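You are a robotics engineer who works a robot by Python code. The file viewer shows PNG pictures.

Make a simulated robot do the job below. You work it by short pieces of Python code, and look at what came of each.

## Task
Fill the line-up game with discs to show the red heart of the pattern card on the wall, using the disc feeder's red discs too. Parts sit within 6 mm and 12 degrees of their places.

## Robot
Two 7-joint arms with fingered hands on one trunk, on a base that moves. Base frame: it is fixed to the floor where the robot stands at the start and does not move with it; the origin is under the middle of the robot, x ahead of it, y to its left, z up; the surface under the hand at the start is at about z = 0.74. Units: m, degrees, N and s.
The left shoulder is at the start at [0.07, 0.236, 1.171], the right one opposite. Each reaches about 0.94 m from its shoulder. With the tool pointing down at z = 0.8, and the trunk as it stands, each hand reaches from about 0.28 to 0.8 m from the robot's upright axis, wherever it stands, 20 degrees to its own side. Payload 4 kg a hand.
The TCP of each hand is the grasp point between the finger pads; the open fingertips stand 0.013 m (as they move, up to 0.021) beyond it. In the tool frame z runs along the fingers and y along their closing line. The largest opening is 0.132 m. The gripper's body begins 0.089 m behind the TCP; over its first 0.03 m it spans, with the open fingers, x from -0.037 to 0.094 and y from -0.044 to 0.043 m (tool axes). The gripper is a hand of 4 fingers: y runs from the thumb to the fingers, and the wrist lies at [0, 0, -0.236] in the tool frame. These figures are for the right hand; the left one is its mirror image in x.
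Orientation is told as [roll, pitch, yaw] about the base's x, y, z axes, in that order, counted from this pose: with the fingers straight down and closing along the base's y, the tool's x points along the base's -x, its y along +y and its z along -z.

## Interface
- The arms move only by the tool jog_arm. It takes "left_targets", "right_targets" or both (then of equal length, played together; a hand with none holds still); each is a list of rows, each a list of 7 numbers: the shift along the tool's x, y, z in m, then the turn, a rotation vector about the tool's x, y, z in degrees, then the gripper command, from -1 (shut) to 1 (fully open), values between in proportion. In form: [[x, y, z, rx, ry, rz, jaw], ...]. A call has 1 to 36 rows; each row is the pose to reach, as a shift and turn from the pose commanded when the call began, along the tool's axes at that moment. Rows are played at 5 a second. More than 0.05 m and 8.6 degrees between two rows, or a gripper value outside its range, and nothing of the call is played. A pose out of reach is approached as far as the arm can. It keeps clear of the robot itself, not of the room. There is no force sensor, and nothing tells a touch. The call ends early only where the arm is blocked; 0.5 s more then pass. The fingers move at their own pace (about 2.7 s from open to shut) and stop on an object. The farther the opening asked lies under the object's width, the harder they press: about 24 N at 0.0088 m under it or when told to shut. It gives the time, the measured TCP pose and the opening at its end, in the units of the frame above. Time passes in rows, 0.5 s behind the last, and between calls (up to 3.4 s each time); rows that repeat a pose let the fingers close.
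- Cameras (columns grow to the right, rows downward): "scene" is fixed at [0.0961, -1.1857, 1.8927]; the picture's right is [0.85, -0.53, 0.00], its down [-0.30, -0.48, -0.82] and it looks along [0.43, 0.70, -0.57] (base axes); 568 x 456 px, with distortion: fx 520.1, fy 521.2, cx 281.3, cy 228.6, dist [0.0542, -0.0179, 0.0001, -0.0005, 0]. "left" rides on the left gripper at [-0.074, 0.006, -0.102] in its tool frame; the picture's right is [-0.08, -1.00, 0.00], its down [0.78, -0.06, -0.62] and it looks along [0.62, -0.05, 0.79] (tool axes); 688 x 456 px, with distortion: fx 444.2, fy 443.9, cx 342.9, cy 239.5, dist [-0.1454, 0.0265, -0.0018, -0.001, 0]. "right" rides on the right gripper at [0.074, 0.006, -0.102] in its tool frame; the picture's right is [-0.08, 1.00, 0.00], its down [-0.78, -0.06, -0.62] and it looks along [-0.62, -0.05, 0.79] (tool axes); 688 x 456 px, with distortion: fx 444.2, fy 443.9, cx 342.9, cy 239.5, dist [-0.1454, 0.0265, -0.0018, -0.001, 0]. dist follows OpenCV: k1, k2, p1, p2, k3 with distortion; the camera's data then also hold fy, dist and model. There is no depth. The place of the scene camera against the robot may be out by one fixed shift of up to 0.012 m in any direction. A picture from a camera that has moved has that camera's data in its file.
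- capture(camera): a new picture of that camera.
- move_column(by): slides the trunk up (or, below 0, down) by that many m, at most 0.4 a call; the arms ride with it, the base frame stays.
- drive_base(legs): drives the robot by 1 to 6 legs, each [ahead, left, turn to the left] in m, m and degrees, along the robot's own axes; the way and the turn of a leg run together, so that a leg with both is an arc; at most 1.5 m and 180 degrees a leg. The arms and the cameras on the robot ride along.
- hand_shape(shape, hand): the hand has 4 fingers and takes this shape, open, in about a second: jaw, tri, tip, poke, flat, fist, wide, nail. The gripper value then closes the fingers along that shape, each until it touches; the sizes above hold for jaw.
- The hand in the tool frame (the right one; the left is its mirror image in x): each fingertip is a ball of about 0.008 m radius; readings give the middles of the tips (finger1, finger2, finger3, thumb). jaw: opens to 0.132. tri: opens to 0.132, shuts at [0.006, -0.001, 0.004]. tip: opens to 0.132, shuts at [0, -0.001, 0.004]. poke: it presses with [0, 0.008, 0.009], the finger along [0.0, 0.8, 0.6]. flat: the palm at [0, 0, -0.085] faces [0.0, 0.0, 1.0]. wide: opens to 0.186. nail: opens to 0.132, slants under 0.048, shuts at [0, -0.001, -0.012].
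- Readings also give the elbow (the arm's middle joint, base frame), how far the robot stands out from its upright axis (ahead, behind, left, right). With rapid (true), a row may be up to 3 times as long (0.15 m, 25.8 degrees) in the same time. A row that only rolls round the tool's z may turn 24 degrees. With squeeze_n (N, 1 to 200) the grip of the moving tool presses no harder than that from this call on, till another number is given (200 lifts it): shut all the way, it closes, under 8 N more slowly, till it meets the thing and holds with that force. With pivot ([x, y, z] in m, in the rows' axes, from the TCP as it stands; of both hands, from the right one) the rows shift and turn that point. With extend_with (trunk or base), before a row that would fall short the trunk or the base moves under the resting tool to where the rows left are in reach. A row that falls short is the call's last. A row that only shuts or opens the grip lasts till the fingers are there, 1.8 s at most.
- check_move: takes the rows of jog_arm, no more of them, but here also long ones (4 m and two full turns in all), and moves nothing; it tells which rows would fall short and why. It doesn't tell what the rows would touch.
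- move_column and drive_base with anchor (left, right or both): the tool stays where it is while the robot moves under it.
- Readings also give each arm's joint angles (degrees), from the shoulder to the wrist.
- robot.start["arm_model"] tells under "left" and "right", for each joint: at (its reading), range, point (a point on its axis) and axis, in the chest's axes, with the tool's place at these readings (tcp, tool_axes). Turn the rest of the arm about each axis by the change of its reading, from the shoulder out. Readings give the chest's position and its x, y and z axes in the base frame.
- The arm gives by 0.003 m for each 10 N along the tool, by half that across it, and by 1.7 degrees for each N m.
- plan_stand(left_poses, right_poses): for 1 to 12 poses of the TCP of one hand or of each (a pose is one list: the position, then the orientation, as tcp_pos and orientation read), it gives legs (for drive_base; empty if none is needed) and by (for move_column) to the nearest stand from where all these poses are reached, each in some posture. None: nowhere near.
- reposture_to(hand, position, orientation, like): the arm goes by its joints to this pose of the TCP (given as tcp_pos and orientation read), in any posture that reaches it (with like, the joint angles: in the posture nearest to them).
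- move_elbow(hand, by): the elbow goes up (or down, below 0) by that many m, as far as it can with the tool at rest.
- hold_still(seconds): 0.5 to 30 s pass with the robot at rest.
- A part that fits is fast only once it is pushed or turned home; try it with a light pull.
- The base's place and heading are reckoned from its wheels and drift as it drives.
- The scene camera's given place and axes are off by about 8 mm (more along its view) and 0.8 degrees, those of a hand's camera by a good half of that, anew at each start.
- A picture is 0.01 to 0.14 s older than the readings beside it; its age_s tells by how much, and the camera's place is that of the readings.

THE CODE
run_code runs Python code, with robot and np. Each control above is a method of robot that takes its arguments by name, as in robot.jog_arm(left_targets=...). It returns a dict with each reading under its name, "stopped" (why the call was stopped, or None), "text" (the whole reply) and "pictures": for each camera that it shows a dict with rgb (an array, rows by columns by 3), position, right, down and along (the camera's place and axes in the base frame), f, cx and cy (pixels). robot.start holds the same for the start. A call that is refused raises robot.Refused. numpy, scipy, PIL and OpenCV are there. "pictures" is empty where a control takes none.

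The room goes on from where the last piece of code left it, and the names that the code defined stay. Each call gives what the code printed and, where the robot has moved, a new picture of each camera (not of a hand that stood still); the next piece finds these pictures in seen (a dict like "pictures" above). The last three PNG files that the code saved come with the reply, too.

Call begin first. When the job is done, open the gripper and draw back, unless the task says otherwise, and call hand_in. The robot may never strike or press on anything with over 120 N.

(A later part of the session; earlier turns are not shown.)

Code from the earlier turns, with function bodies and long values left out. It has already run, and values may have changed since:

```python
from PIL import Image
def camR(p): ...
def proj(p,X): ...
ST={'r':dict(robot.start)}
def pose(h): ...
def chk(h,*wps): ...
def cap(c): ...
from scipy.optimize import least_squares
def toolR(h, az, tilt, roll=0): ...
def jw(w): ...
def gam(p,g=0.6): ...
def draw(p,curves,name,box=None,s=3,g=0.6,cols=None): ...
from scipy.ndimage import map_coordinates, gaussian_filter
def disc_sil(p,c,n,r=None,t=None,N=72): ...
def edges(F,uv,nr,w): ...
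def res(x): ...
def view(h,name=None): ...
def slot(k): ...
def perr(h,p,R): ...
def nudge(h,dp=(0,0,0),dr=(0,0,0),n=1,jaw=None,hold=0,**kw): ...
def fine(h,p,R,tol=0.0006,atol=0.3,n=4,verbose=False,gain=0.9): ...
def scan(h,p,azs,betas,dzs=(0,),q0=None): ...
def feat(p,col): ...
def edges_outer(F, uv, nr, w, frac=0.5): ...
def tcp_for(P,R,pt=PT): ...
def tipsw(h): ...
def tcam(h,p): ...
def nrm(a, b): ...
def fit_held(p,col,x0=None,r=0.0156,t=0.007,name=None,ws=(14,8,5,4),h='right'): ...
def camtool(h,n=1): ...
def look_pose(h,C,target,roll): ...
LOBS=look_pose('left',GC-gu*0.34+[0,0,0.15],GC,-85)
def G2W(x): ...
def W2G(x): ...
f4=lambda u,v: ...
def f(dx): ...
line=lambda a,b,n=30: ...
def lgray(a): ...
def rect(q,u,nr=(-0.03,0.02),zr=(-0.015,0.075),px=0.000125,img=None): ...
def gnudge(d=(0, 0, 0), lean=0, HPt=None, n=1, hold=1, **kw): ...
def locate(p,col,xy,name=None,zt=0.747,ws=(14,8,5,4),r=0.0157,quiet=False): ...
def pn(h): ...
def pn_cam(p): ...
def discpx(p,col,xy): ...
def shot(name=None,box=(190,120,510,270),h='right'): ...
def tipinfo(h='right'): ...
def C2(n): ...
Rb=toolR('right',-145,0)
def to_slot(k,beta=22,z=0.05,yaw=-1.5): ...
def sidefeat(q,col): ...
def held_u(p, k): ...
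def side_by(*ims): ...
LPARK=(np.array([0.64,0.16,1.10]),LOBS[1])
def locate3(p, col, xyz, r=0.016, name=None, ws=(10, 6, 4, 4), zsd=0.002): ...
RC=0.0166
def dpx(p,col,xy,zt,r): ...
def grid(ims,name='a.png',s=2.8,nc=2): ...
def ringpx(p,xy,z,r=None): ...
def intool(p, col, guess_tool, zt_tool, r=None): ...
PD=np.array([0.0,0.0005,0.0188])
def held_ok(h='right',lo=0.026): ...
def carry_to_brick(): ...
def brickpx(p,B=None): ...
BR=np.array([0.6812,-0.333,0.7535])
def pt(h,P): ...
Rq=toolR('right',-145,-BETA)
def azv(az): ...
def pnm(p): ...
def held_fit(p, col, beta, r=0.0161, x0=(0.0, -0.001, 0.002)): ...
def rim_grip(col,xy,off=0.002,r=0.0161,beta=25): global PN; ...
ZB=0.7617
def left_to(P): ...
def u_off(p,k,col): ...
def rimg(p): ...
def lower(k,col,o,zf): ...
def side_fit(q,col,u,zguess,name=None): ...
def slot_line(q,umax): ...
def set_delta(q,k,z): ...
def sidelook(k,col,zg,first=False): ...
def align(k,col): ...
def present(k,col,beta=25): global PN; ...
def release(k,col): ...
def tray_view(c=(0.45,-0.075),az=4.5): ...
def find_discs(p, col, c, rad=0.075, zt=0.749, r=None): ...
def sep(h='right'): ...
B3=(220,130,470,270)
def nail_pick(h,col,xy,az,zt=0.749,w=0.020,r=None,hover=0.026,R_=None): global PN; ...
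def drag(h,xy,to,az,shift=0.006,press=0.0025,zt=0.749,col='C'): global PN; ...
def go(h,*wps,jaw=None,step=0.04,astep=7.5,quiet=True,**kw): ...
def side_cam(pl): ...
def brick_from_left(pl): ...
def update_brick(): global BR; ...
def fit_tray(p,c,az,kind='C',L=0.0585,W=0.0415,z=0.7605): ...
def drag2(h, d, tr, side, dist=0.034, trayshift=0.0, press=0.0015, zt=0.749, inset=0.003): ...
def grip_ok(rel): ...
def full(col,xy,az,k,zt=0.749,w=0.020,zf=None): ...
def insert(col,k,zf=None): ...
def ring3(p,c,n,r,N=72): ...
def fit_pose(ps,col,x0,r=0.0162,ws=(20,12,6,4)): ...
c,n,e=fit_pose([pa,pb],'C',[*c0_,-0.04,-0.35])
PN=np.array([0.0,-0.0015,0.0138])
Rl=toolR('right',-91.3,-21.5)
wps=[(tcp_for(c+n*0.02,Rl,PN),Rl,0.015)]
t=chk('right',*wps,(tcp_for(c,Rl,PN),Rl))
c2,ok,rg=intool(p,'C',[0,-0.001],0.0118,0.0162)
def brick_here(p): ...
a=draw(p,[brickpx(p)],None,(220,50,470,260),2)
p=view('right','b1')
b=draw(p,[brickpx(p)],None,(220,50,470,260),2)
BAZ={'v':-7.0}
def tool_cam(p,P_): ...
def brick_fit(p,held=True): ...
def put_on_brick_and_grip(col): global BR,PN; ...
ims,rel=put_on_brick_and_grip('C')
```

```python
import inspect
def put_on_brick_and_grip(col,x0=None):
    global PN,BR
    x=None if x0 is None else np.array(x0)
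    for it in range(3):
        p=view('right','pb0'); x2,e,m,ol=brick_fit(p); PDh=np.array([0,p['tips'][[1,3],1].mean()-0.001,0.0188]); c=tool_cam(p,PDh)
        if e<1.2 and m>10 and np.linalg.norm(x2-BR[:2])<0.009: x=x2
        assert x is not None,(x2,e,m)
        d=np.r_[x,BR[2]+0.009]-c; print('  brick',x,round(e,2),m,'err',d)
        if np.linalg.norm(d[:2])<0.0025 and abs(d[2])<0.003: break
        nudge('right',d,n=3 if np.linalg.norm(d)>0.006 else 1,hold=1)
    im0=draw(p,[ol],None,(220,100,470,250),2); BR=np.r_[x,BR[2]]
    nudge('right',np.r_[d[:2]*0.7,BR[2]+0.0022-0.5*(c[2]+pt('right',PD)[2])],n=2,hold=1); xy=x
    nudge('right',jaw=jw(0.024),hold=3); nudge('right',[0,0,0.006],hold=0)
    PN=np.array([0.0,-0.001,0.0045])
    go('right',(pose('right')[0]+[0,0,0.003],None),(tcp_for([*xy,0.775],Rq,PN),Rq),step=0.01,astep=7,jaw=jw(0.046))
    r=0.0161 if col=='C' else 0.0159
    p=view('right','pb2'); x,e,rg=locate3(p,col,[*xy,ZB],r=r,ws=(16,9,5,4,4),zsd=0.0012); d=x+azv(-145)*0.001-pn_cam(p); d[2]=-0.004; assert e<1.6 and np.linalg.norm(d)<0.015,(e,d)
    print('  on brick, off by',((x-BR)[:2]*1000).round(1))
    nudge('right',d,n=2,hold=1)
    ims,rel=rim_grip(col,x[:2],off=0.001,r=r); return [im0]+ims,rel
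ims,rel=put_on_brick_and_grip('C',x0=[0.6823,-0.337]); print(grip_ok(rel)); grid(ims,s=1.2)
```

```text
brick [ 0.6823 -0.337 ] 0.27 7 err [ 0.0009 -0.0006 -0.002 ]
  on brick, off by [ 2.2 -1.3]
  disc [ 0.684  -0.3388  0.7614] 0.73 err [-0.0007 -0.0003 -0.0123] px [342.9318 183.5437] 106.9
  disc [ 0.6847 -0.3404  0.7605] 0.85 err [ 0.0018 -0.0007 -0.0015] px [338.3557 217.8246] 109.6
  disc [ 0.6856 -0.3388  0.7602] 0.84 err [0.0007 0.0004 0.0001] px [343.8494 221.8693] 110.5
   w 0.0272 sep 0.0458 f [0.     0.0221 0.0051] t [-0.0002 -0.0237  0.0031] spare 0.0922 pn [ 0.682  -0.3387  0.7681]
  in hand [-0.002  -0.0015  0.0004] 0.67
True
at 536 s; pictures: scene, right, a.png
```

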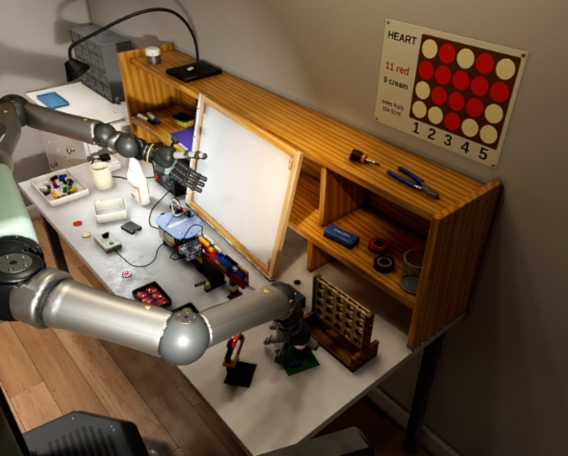

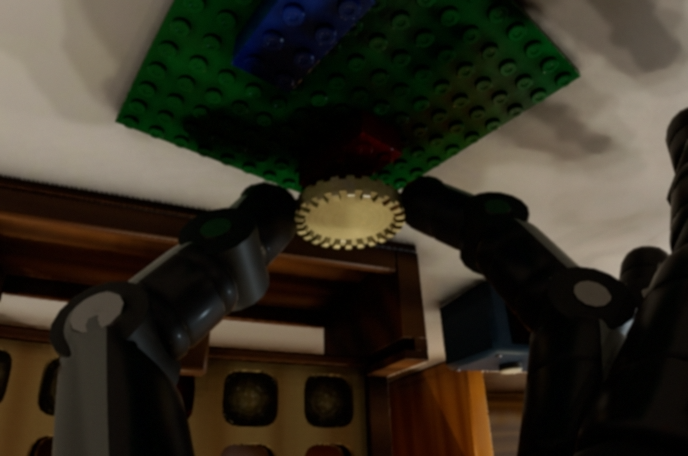

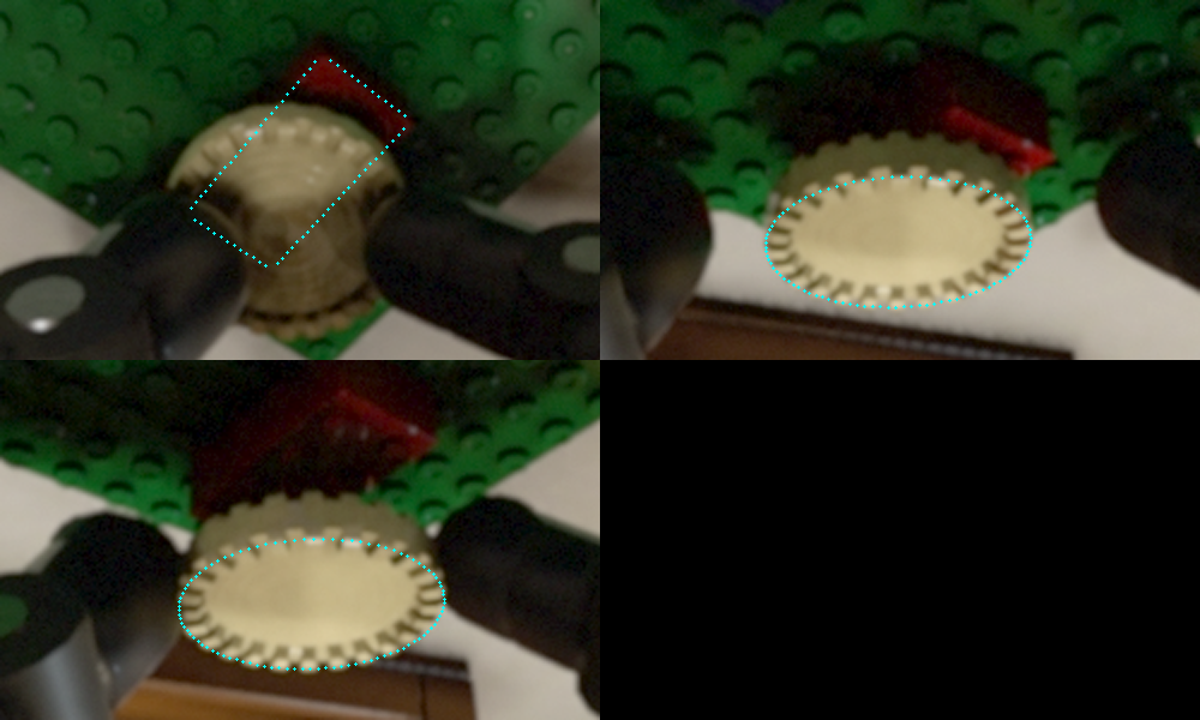

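```python
insert('C',1)
```

```text
slot line 0.18 mm from 21 shift [-0.0539 -1.233 ]
  side {'n': 0.0063, 'z': 0.0582, 'lean': -41.2776, 'thick': 0.0088, 'len': 0.0114} u 0.0013
  side {'n': -0.0058, 'z': 0.0179, 'lean': 1.1361, 'thick': 0.0044, 'len': 0.0144} u 0.0004
Traceback (most recent call last):
  File "code104", line 1, in <module>
    insert('C',1)
    ~~~~~~^^^^^^^
  File "code95", line 23, in insert
    o,ims=present(k,col); o,ims2=lower(k,col,o,zf or (0.010 if k in (1,5) else 0.009))
          ~~~~~~~^^^^^^^
  File "code86", line 28, in present
    return align(k,col)
  File "code86", line 16, in align
    o,im=sidelook(k,col,0.023); p=view('right'); du=u_off(p,k,col); print('  side',o,'u',round(du,4)); assert o and abs(o['n'])<0.004
                                                                                                              ^^^^^^^^^^^^^^^^^^^^^^^
AssertionError
at 549 s; pictures: scene, right, left
```

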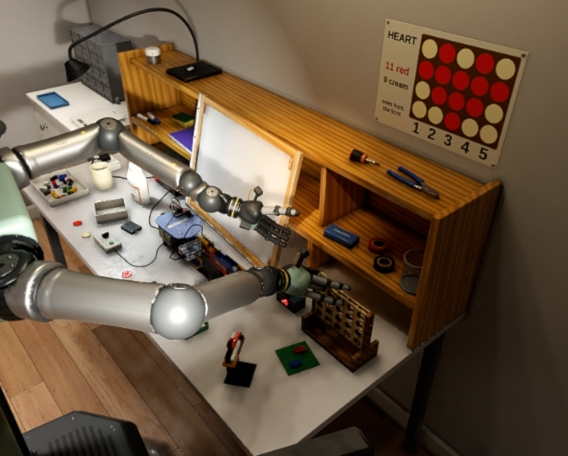

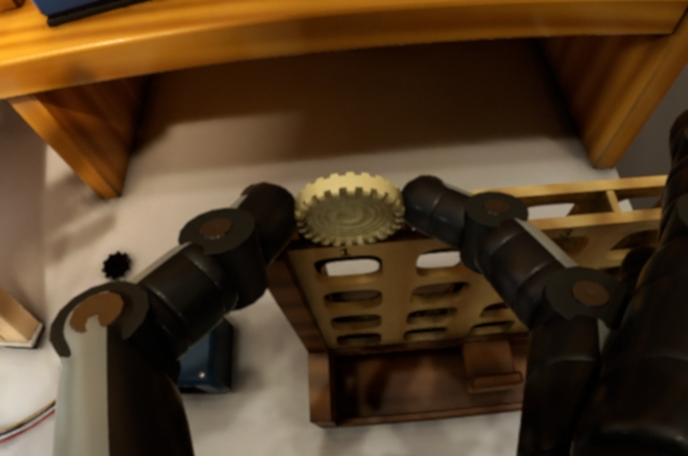

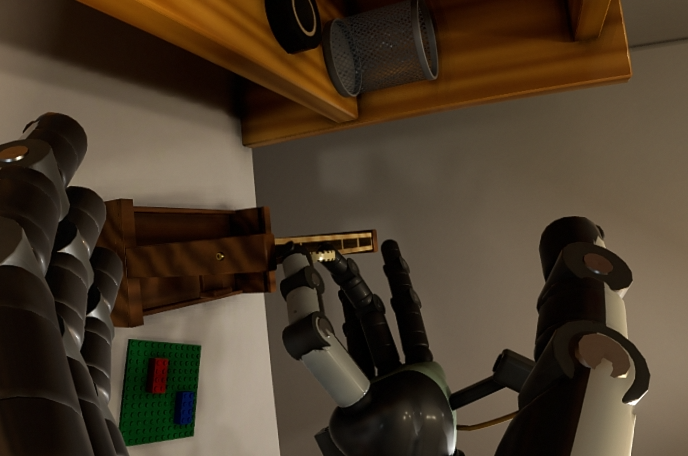

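```python
gnudge([0,0.001,0.006],n=2)
o,im=sidelook(1,'C',0.023); print(o)
p=view('right'); print(W2G(pn_cam(p)), held_fit(p,'C',25)[:2])
Image.fromarray(side_by(im,rimg(p))).save('a.png')
```

```text
{'n': -0.0045, 'z': 0.0203, 'lean': 1.0368, 'thick': 0.0048, 'len': 0.0156}
[-0.0746 -0.004   0.0212] (array([-0.0022, -0.0017, -0.0002]), 1.1002533814326187)
at 550 s; pictures: scene, right, a.png
```

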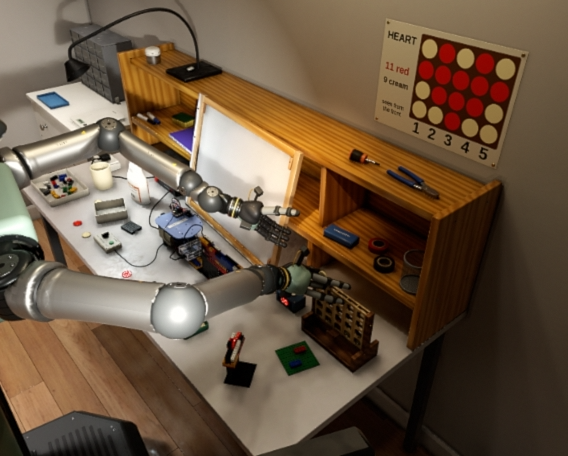

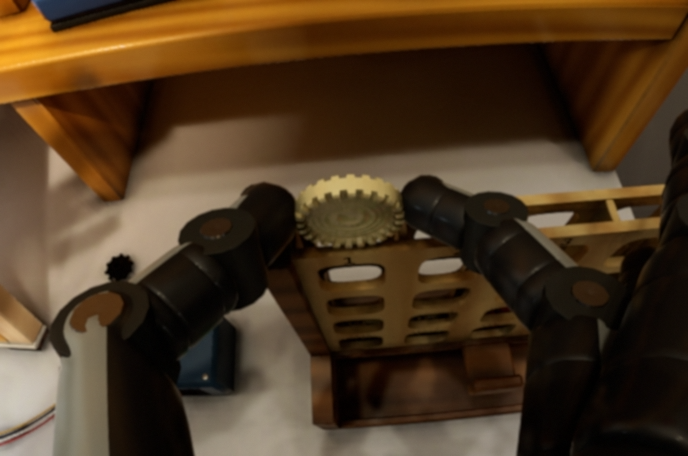

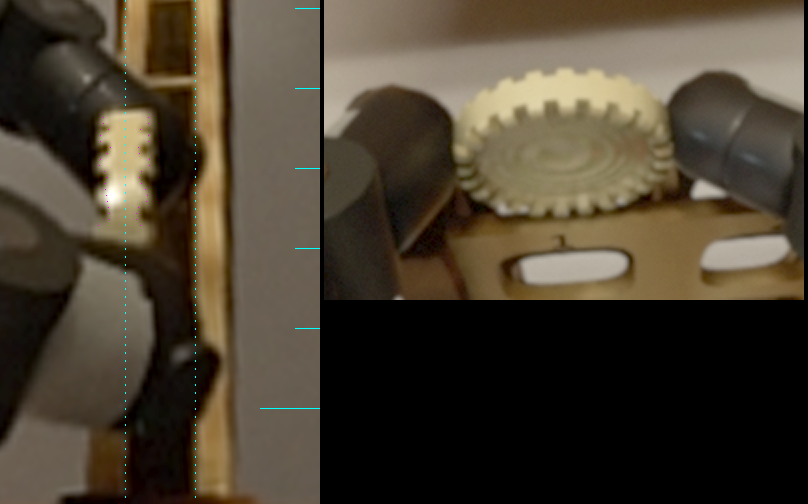

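```python
def present(k,col,beta=25):
    global PN
    PN=np.array([0.0,-0.001,0.0045])
    nudge('right',hold=0,squeeze_n=2.5)
    to_slot(k,beta=beta,z=0.05); assert held_ok(lo=0.04),'lost'
    left_to(LOBS)
    o,im0=sidelook(k,col,0.05,True); p=view('right'); g=W2G(pn_cam(p)); du=g[0]-0.037*(k-3); print('  side',o,'hand',g)
    good=o and abs(o['lean'])<8 and abs(o['n']-g[1])<0.003 and abs(o['z']-g[2])<0.006
    n_,z_=(o['n'],o['z']) if good else (g[1],g[2]-0.001)
    assert abs(n_)<0.008 and abs(z_-0.05)<0.012
    gnudge([-du,-n_,0.023-z_],n=4)
    return align(k,col)
gnudge([0,0.0045,0.0025],n=2)
o,ims=align(1,'C'); o,ims2=lower(1,'C',o,0.010); Image.fromarray(side_by(*ims2)).save('a.png')
```

```text
side {'n': -0.0005, 'z': 0.0231, 'lean': 0.3104, 'thick': 0.0049, 'len': 0.0154} u -0.0007
  side {'n': 0.0008, 'z': 0.0222, 'lean': -0.4754, 'thick': 0.0046, 'len': 0.0156} u -0.0005
  side {'n': 0.0003, 'z': 0.0222, 'lean': -0.0354, 'thick': 0.0046, 'len': 0.0155} u -0.0006
  side {'n': -0.0005, 'z': 0.0178, 'lean': 0.4664, 'thick': 0.0046, 'len': 0.0161}
  side {'n': 0.0003, 'z': 0.0111, 'lean': -0.3446, 'thick': 0.0049, 'len': 0.0169} tips z [0.0093 0.0104]
   w 0.0263 sep 0.0467 f [0.     0.023  0.0056] t [-0.0002 -0.0237  0.0031] spare 0.0931 pn [ 0.7887 -0.2897  0.935 ]
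at 554 s; pictures: scene, right, a.png
```

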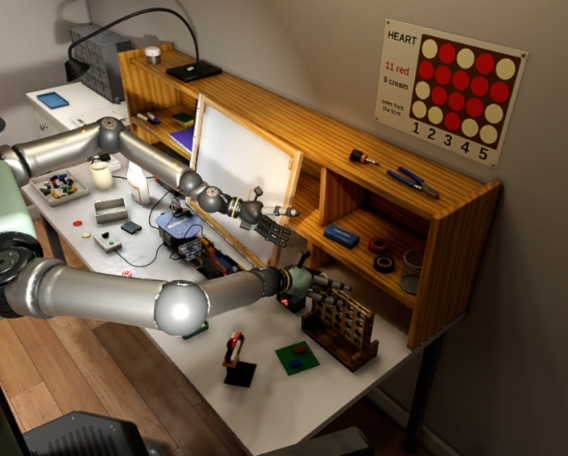

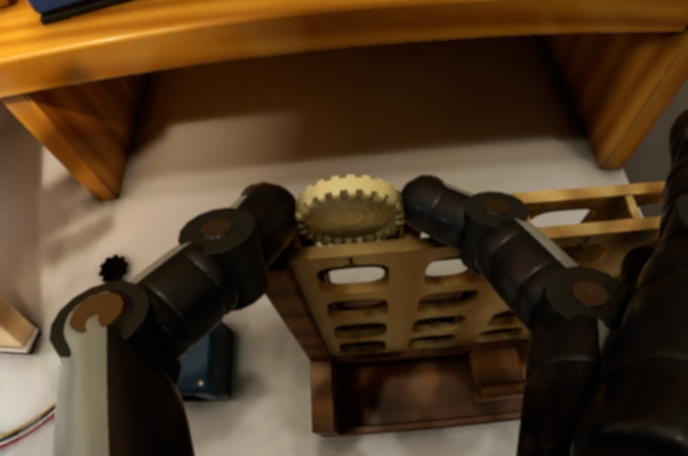

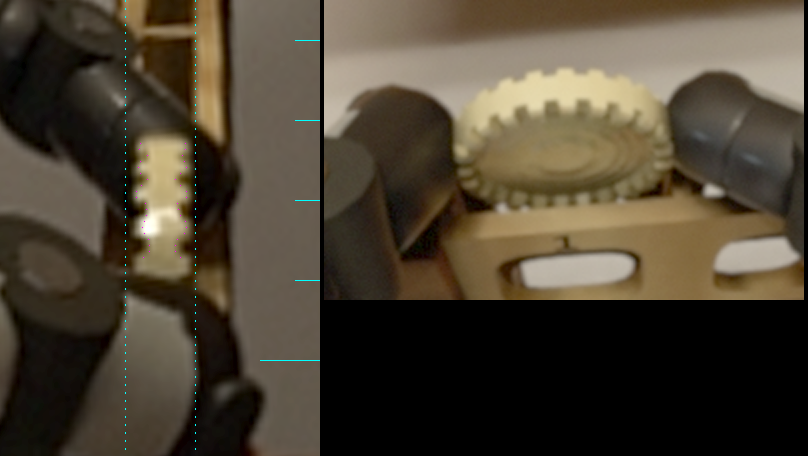

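```python
a=release(1,'C'); update_brick()
p=view('right'); Image.fromarray(gam(p,0.6)).save('b.png')
p=tray_view((0.45,-0.063),4)
tr,ol=fit_tray(p,np.array([0.4576,-0.0634]),4); ds=find_discs(p,'C',tr[:2]); print(tr,ds)
draw(p,[ol]+[ringpx(p,d,0.749,RC) for d in ds],'a.png',None,2)
```

```text
colour left between the fingers 0.24
  placed {1: ['C', 'C'], 2: ['C'], 3: ['R'], 4: ['C'], 5: ['C']}
  brick shift [ 1.  -4.7] turn -2.7
[ 0.4583 -0.0676  4.2795] [array([ 0.471, -0.029]), array([ 0.4791, -0.1044])]
at 565 s; pictures: scene, right, left, b.png, a.png
```

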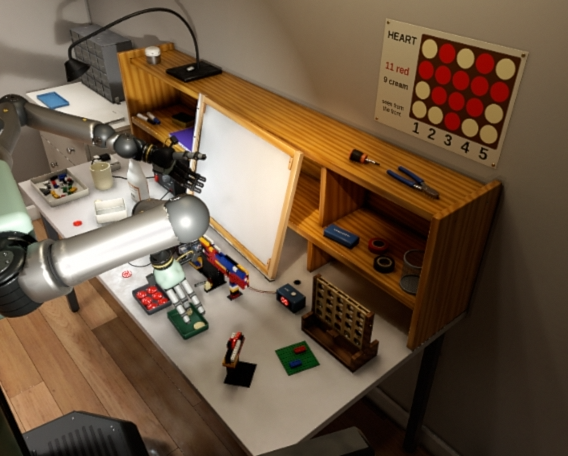

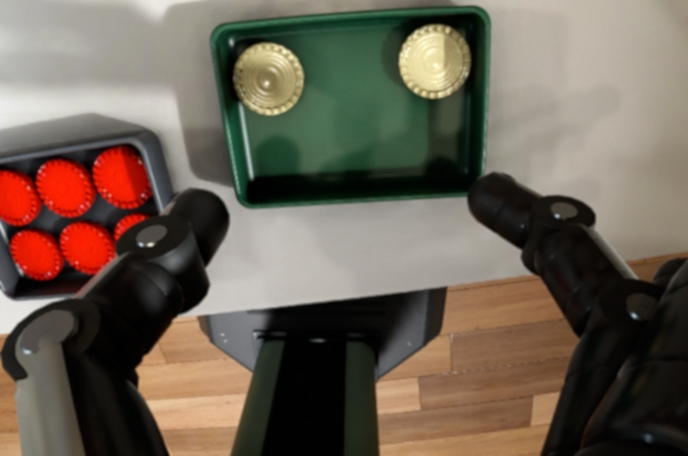

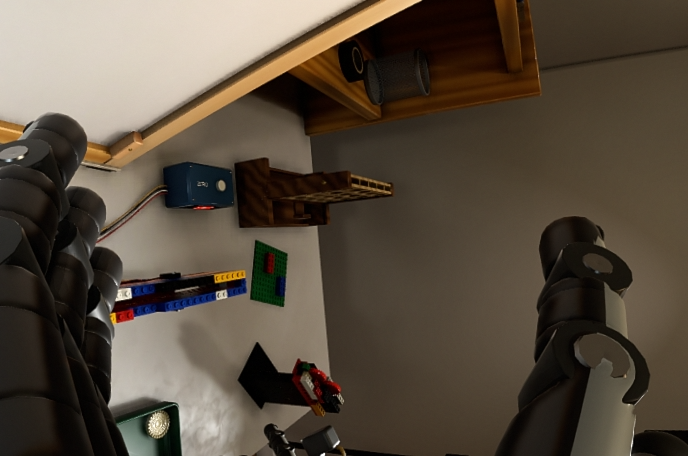

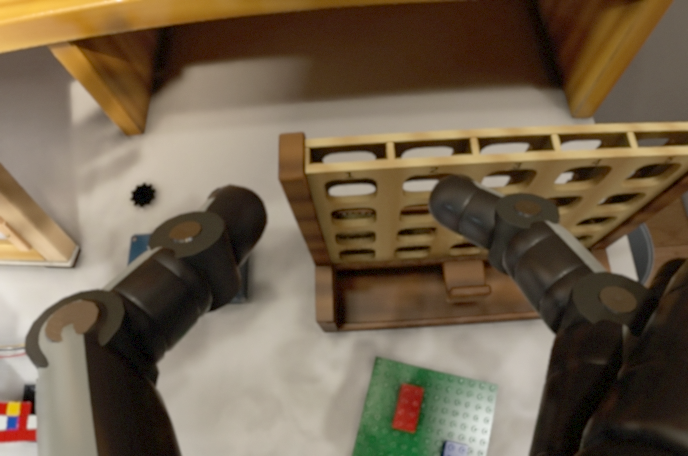

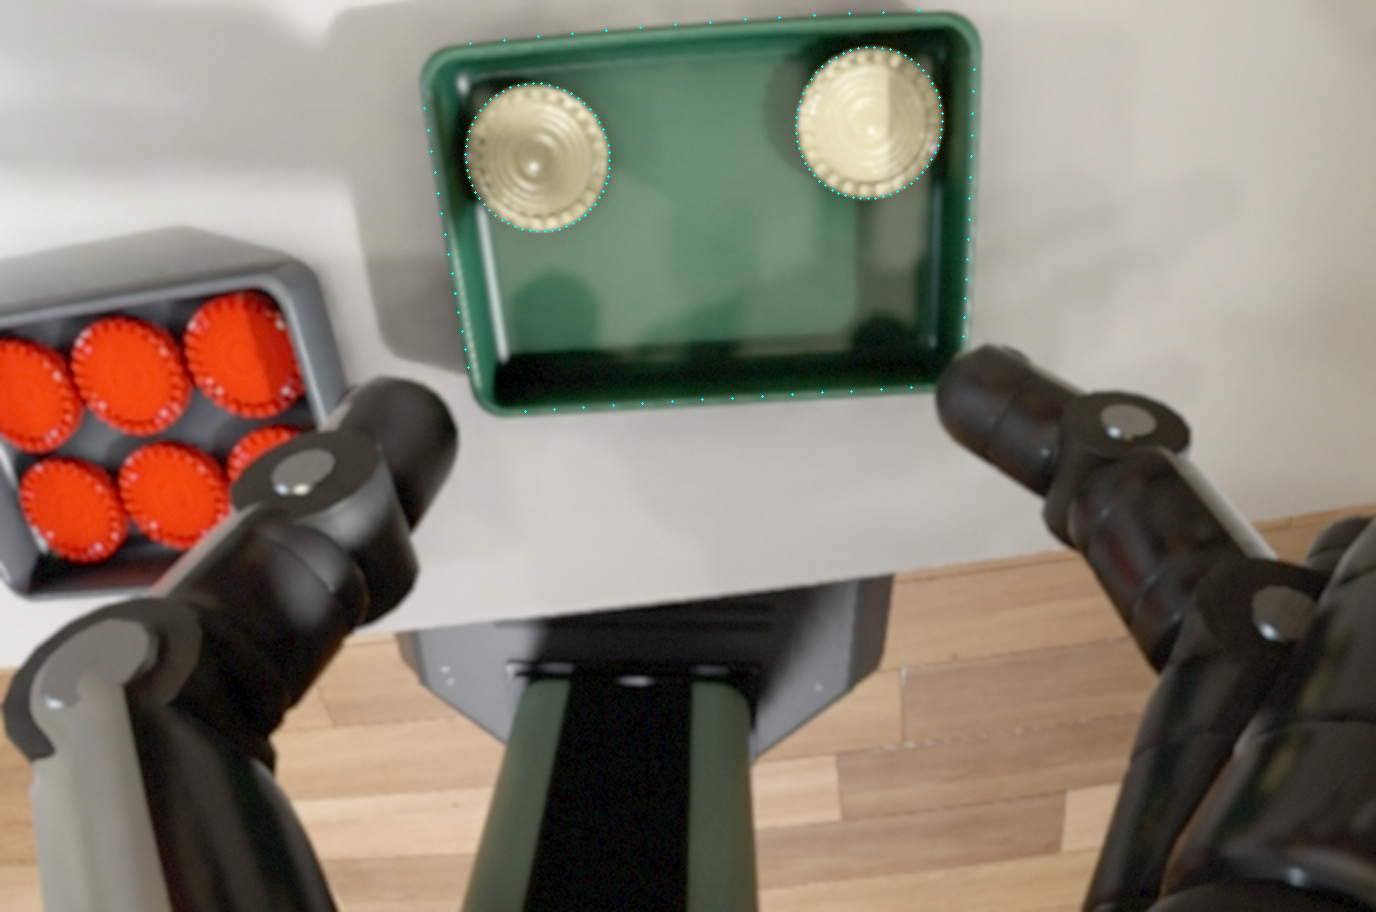

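```python
print(chk('right',(tcp_for([0.475,-0.05,0.78],toolR('right',4.3,0),np.array([0,-0.001,0.0127])),toolR('right',4.3,0))))
ims=drag2('right',ds[1],tr,'finger',dist=0.034)
p=tray_view((0.45,-0.067),4)
tr,ol=fit_tray(p,tr[:2],4); ds=find_discs(p,'C',tr[:2]); print(tr,ds)
draw(p,[ol]+[ringpx(p,d,0.749,RC) for d in ds],'b.png',None,1); grid(ims,s=1.2)
```

```text
every row is in reach
right fingertips at the last pose, as now bent (base frame): [[0.508, -0.152, 0.804], [0.481, -0.094, 0.787], [0.462, -0.154, 0.803], [0.474, -0.008, 0.788]]
  pressed [[ 0.4798 -0.1018  0.7583]
 [ 0.4712  0.0047  0.758 ]] 0.1068
  dragged [[ 0.4769 -0.0692  0.7579]
 [ 0.4711  0.0009  0.7584]] None
[ 0.4562 -0.0636  3.5021] [array([ 0.4718, -0.0437]), array([ 0.4767, -0.0851])]
at 576 s; pictures: scene, right, b.png, a.png
```

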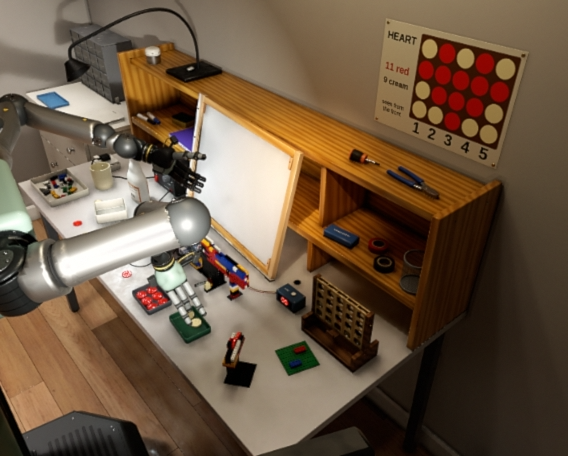

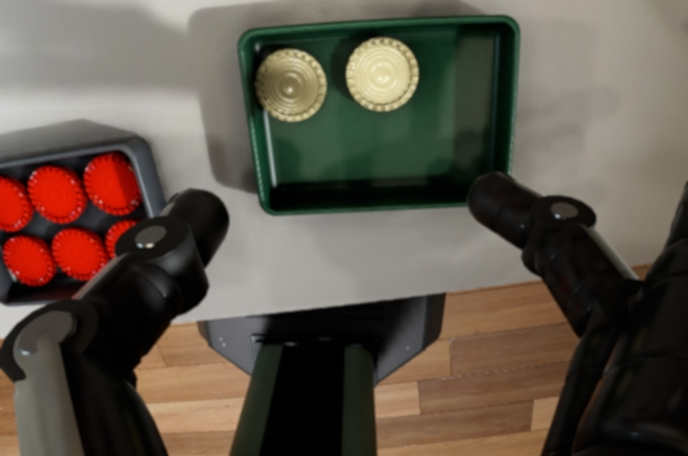

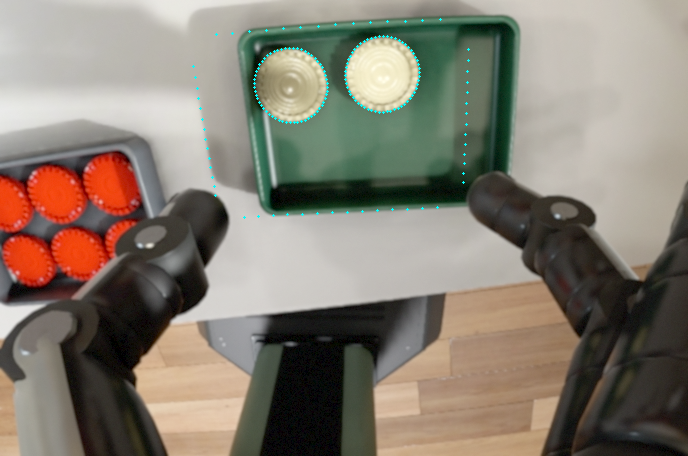

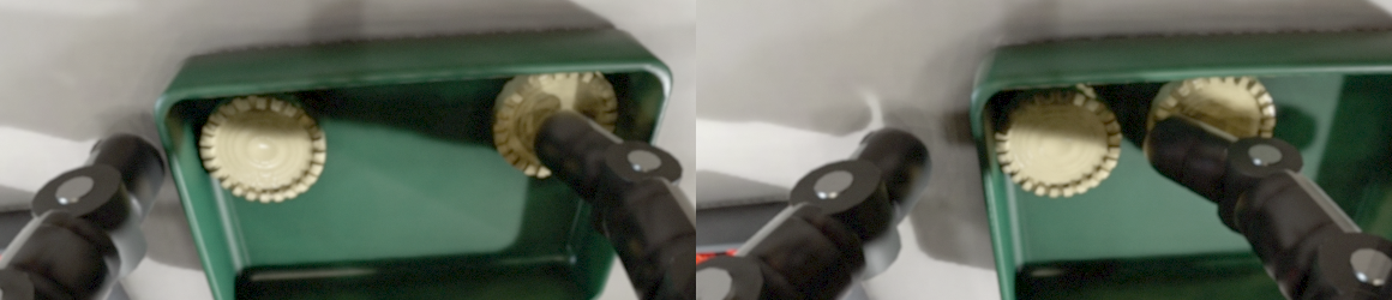

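```python
full('C',ds[1],4,5)
```

```text
landed [ 0.4761 -0.0848  0.7457] [ 0.4769 -0.085   0.7485] disc in tool [-0.0006 -0.0014] True sep 0.0385
  sep closed 0.0323 lifted 0.0315
   w 0.0143 sep 0.0315 f [0.     0.0206 0.0047] t [ 0.     -0.0109  0.004 ] spare 0.0901 pn [ 0.684  -0.3379  0.7792]
  brick [ 0.6827 -0.3364] 0.19 22 err [ 0.0008 -0.0032 -0.0107]
  brick [ 0.6827 -0.3364] 0.18 4 err [-0.0004  0.0016 -0.    ]
  on brick, off by [-1.1 -2.2]
  disc [ 0.6816 -0.3397  0.7613] 0.82 err [ 0.     -0.0005 -0.0125] px [341.0134 184.0958] 106.4
  disc [ 0.6841 -0.338   0.7606] 0.88 err [ 0.0026  0.002  -0.0011] px [344.9704 222.3954] 108.3
  disc [ 0.6824 -0.3378  0.7609] 0.98 err [-0.0011 -0.0007  0.0001] px [343.6407 218.3408] 112.2
   w 0.0278 sep 0.0455 f [-0.0006  0.0214  0.0048] t [-0.0001 -0.0241  0.0034] spare 0.0906 pn [ 0.6821 -0.338   0.768 ]
  in hand [-0.0011 -0.0012  0.    ] 0.81
  slot line 2.37 mm from 58 shift [ 0.2598 -3.1932]
  side {'n': -0.0023, 'z': 0.0507, 'lean': 0.1958, 'thick': 0.0058, 'len': 0.011} hand [ 0.0741 -0.0012  0.0505]
  side {'n': -0.0004, 'z': 0.0232, 'lean': 0.353, 'thick': 0.0056, 'len': 0.0123} u 0.0006
  side {'n': 0.0004, 'z': 0.0182, 'lean': -0.5385, 'thick': 0.0058, 'len': 0.0126}
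  side {'n': -0.0001, 'z': 0.0107, 'lean': 0.3251, 'thick': 0.0058, 'len': 0.0135} tips z [0.0102 0.01  ]
   w 0.0274 sep 0.0462 f [0.0007 0.0232 0.0048] t [ 0.     -0.023   0.0042] spare 0.0933 pn [ 0.8091 -0.4362  0.9349]
at 624 s; pictures: scene, right, left, a.png
```

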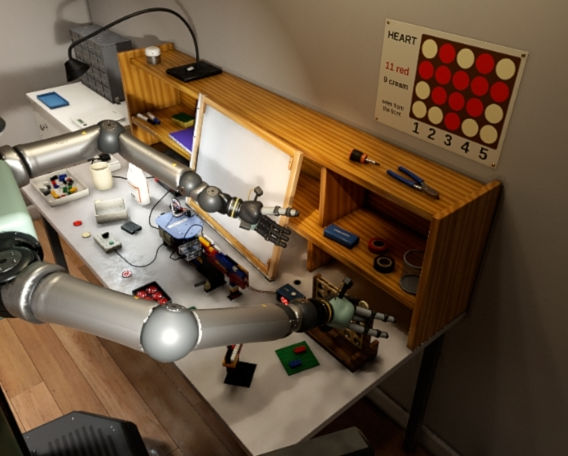

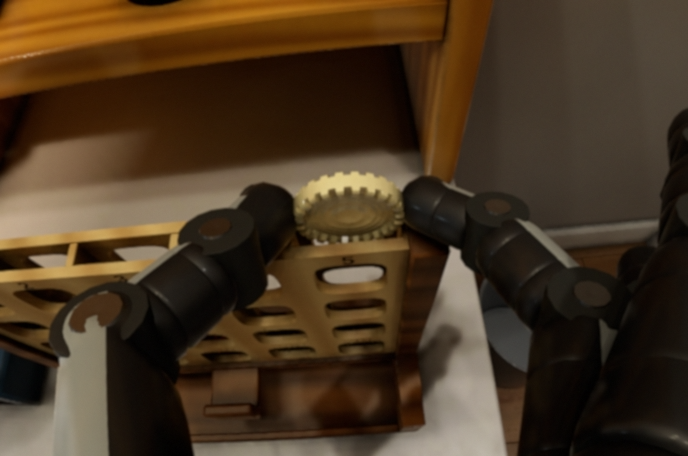

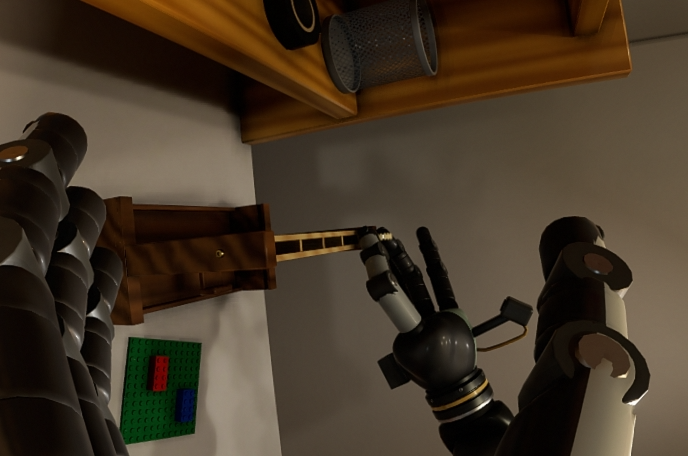

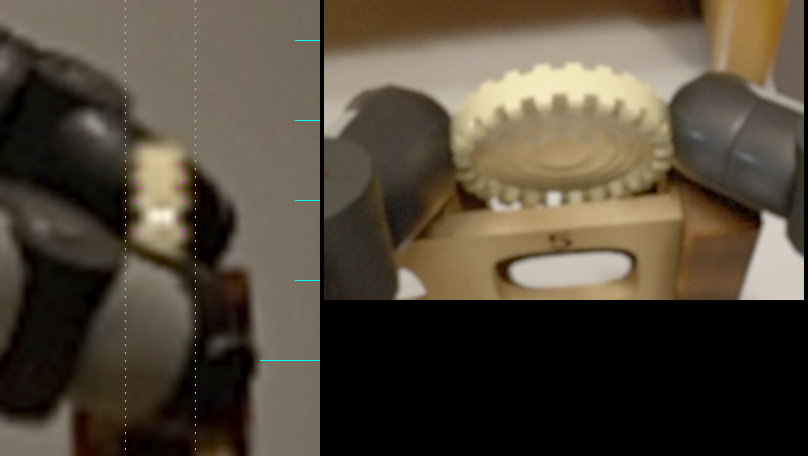

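```python
a=release(5,'C'); update_brick()
p=view('right'); Image.fromarray(gam(p,0.6)).save('b.png')
p=tray_view((0.45,-0.075),4)
print(LPARK, pose('left')[0], ST['r'].get('left_elbow'))
P_=np.array([0,-0.0015,0.0138])
for az in (10,25,40):
    R_=toolR('right',az,0)
    print(az,chk('right',(tcp_for([0.39,0.085,0.83],toolR('right',az,12),P_),toolR('right',az,12)),(tcp_for([0.41,0.09,0.749],R_,P_),R_),(tcp_for([0.375,0.12,0.749],R_,P_),R_)))
```

```text
colour left between the fingers 0.31
  placed {1: ['C', 'C'], 2: ['C'], 3: ['R'], 4: ['C'], 5: ['C', 'C']}
  brick shift [ 2.4 -5.4] turn -2.6
(array([0.64, 0.16, 1.1 ]), array([[-0.691 ,  0.0766,  0.7187],
       [-0.6146,  0.4609, -0.6401],
       [-0.3803, -0.8841, -0.2714]])) [0.6406 0.1612 1.099 ] [0.2115, 0.5498, 1.242]
10 every row is in reach
right fingertips at the last pose, as now bent (base frame): [[0.414, 0.021, 0.773], [0.381, 0.076, 0.756], [0.369, 0.015, 0.772], [0.366, 0.161, 0.757]]
25 every row is in reach
right fingertips at the last pose, as now bent (base frame): [[0.438, 0.034, 0.773], [0.392, 0.079, 0.756], [0.396, 0.017, 0.772], [0.356, 0.158, 0.757]]
40 every row is in reach
right fingertips at the last pose, as now bent (base frame): [[0.458, 0.054, 0.773], [0.402, 0.085, 0.756], [0.422, 0.026, 0.772], [0.346, 0.152, 0.757]]
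at 634 s; pictures: scene, right, left, b.png
```

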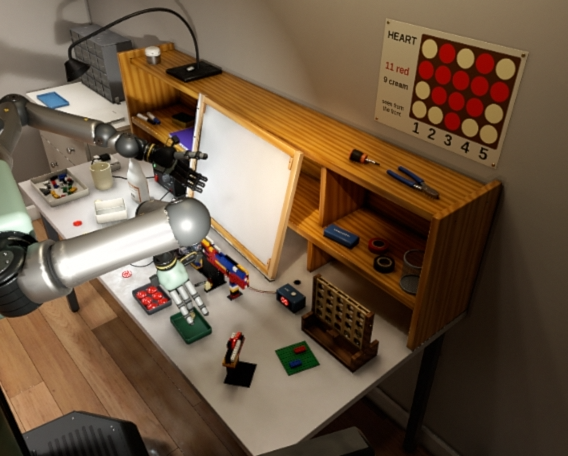

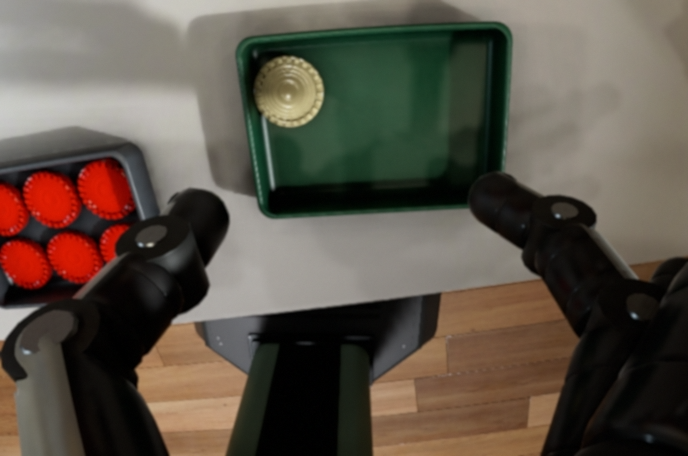

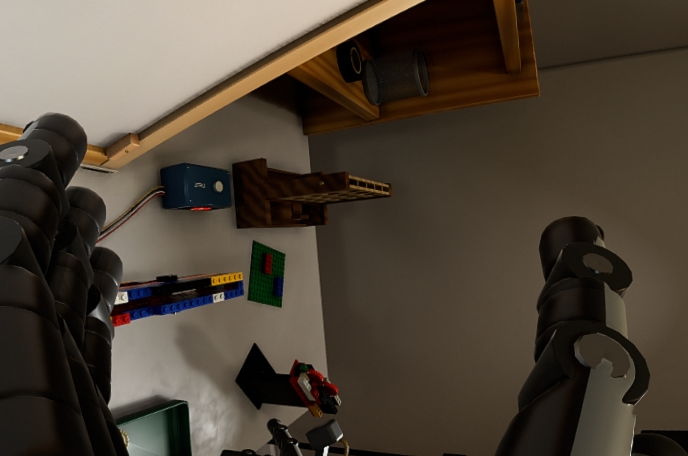

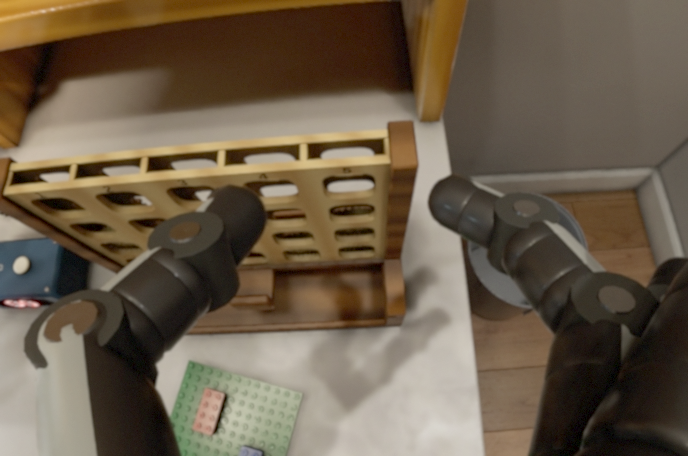

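```python
p=tray_view((0.388,0.085),10)
trR,ol=fit_tray(p,np.array([0.394,0.087]),10); dr=find_discs(p,'R',trR[:2],rad=0.07); print(trR,dr)
draw(p,[ol]+[ringpx(p,d,0.749,0.016) for d in dr],'a.png',None,2)
```

```text
disc R [0.3867 0.0445] res 1.31 n 75 colour 0.85 False
  disc R [0.4192 0.0869] res 1.32 n 80 colour 0.72 False
  disc R [0.4235 0.0493] res 1.93 n 89 colour 0.56 False
  disc R [0.4136 0.1216] res 1.34 n 96 colour 0.82 False
[0.3993 0.0836 6.9598] [array([0.3757, 0.1175]), array([0.3811, 0.0813]), array([0.3867, 0.0445]), array([0.4192, 0.0869]), array([0.4235, 0.0493]), array([0.4136, 0.1216])]
at 636 s; pictures: scene, right, a.png
```

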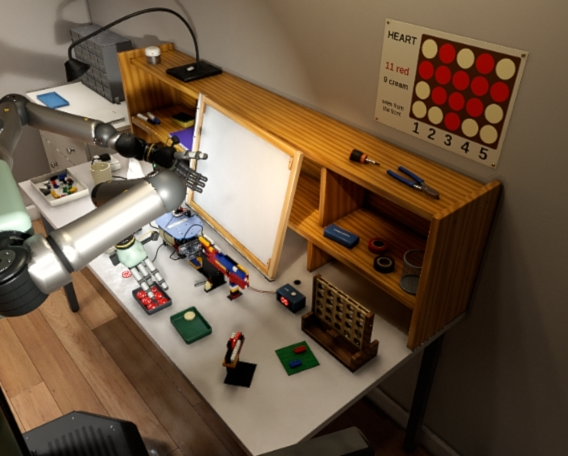

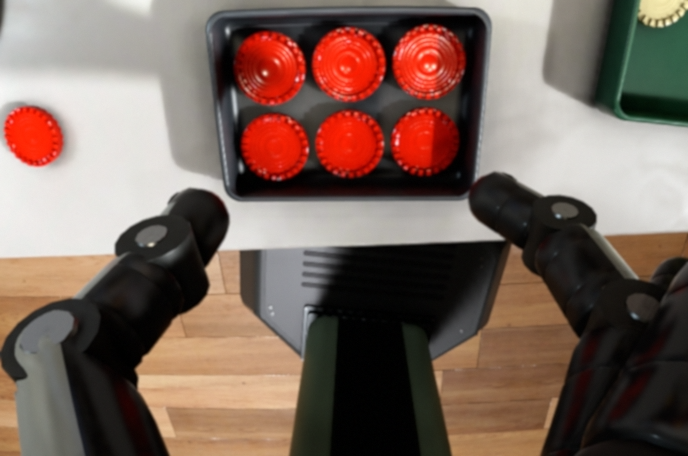

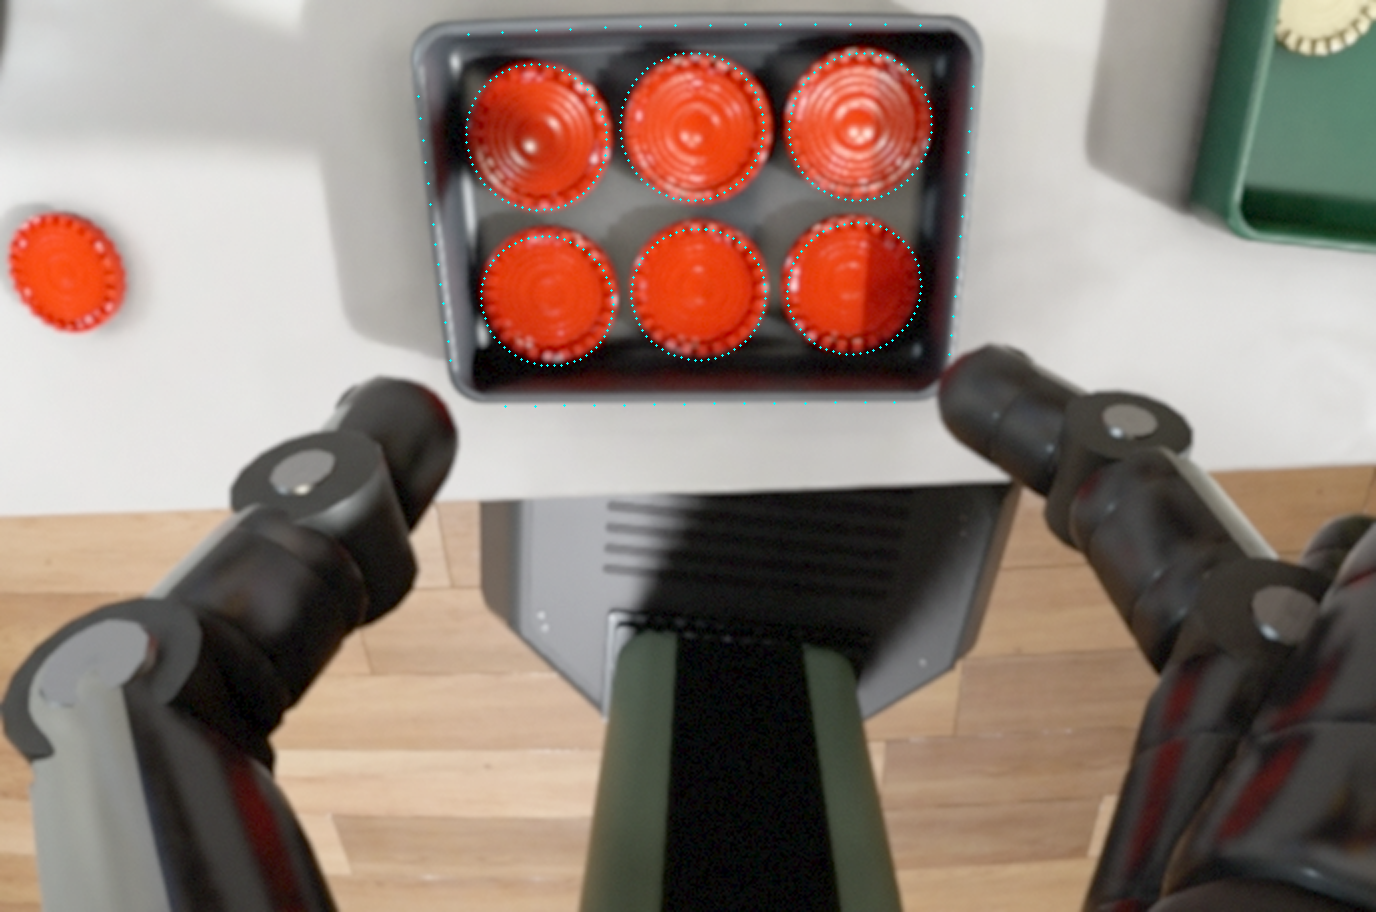

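```python
RF={'v':'Rn'}
def feat(p,col):
    a=gaussian_filter(p['rgb'].astype(float),(0.6,0.6,0)); R_,G_,B_=a[...,0],a[...,1],a[...,2]
    if col=='Rn': col=RF['v']
    if col=='R': return (R_-(G_+B_)/2)/255
    if col=='Rm': return (R_-np.minimum((G_+B_)/2,90))/255
    if col=='Rn': return (R_-(G_+B_)/2)/(R_+(G_+B_)/2+10)
    if col=='Rs': return (R_-(G_+B_)/2)/(R_+(G_+B_)/2+100)*1.4
    return ((R_+G_)/2-B_)/255*2 - 1.0*np.clip(G_-R_,0,None)/255*2
import io,contextlib,re
for f in ('R','Rm','Rs'):
    RF['v']=f
    for r in (0.0155,0.0158,0.016,0.0163):
        b=io.StringIO()
        with contextlib.redirect_stdout(b): xs=[locate(p,'R',d,zt=0.749,ws=(8,5,4,3),r=r)[0] for d in dr]
        print(f,r,re.findall(r'res ([\d.]+)',b.getvalue()),np.array(xs).mean(0))
print(RC)
```

```text
R 0.0155 ['0.95', '0.86', '0.78', '1.27', '1.4', '1.58'] [0.4006 0.0833]
R 0.0158 ['0.74', '0.7', '0.56', '0.93', '0.91', '0.91'] [0.4006 0.0833]
R 0.016 ['0.49', '0.59', '0.39', '0.6', '0.55', '0.53'] [0.4007 0.0833]
R 0.0163 ['0.22', '0.2', '0.16', '0.18', '0.18', '0.29'] [0.4008 0.0833]
Rm 0.0155 ['0.97', '0.87', '0.78', '1.28', '1.4', '1.58'] [0.4006 0.0833]
Rm 0.0158 ['0.73', '0.69', '0.56', '0.92', '0.9', '0.91'] [0.4006 0.0833]
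Rm 0.016 ['0.46', '0.59', '0.39', '0.61', '0.53', '0.53'] [0.4007 0.0833]
Rm 0.0163 ['0.24', '0.2', '0.15', '0.18', '0.19', '0.29'] [0.4008 0.0833]
Rs 0.0155 ['1.27', '1.15', '0.92', '2.17', '1.44', '1.09'] [0.3998 0.0836]
Rs 0.0158 ['0.86', '0.96', '0.89', '1.76', '1.37', '0.99'] [0.4001 0.0835]
Rs 0.016 ['0.8', '0.79', '0.84', '1.11', '1.18', '1.03'] [0.4003 0.0836]
Rs 0.0163 ['0.59', '0.65', '0.4', '0.83', '0.81', '0.58'] [0.4006 0.0835]
0.0166
at 636 s; pictures: none, as the robot has not moved
```

```python
RF['v']='Rm'; RR=0.0164
dr=[locate(p,'R',d,zt=0.749,ws=(8,5,4,3),r=RR)[0] for d in dr]
TRR0=np.array([0.4008,0.0833,8.6])
ok,ims=nail_pick('right','R',dr[3],8.6,r=RR); print(ok); grid(ims,s=1.0)
```

```text
disc R [0.3776 0.1168] res 0.32 n 74 colour 0.77 True
  disc R [0.3827 0.0812] res 0.22 n 85 colour 0.79 True
  disc R [0.3878 0.0458] res 0.28 n 76 colour 0.74 True
  disc R [0.4189 0.0854] res 0.3 n 96 colour 0.77 True
  disc R [0.424  0.0499] res 0.3 n 96 colour 0.6 True
  disc R [0.4138 0.1209] res 0.34 n 96 colour 0.69 True
  disc R [0.0003 0.002 ] res 0.32 n 32 colour 0.29 False
  landed [0.4173 0.0865 0.7481] [0.42   0.0856 0.7491] disc in tool [ 0.0003 -0.002 ] False sep 0.0353
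  sep closed 0.0308 lifted 0.03
True
at 647 s; pictures: scene, right, a.png
```

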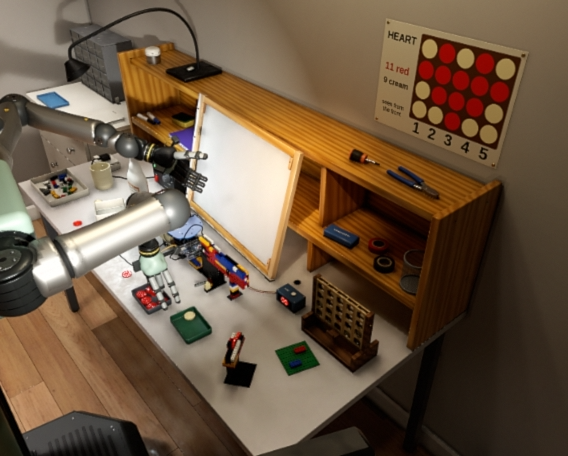

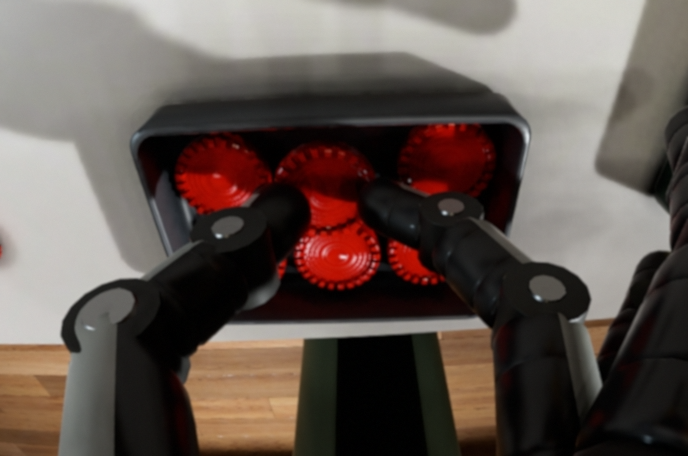

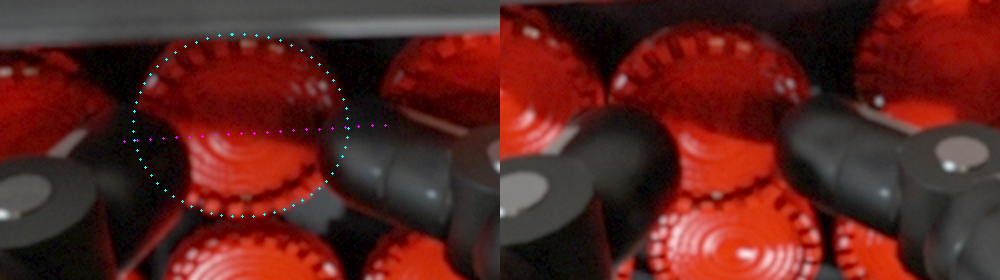

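```python
carry_to_brick(); RF['v']='R'
p=view('right','pb0'); x2,e,m,ol=brick_fit(p); print(x2,e,m,BR); draw(p,[ol],'a.png',(200,80,490,290),4)
```

```text
w 0.0098 sep 0.03 f [0.0003 0.0103 0.0062] t [-0.0003 -0.0197  0.0037] spare 0.0907 pn [ 0.6861 -0.3399  0.7788]
[ 0.6823 -0.3383] 0.24746252885545847 24 [ 0.6836 -0.3384  0.7535]
at 656 s; pictures: scene, right, a.png
```

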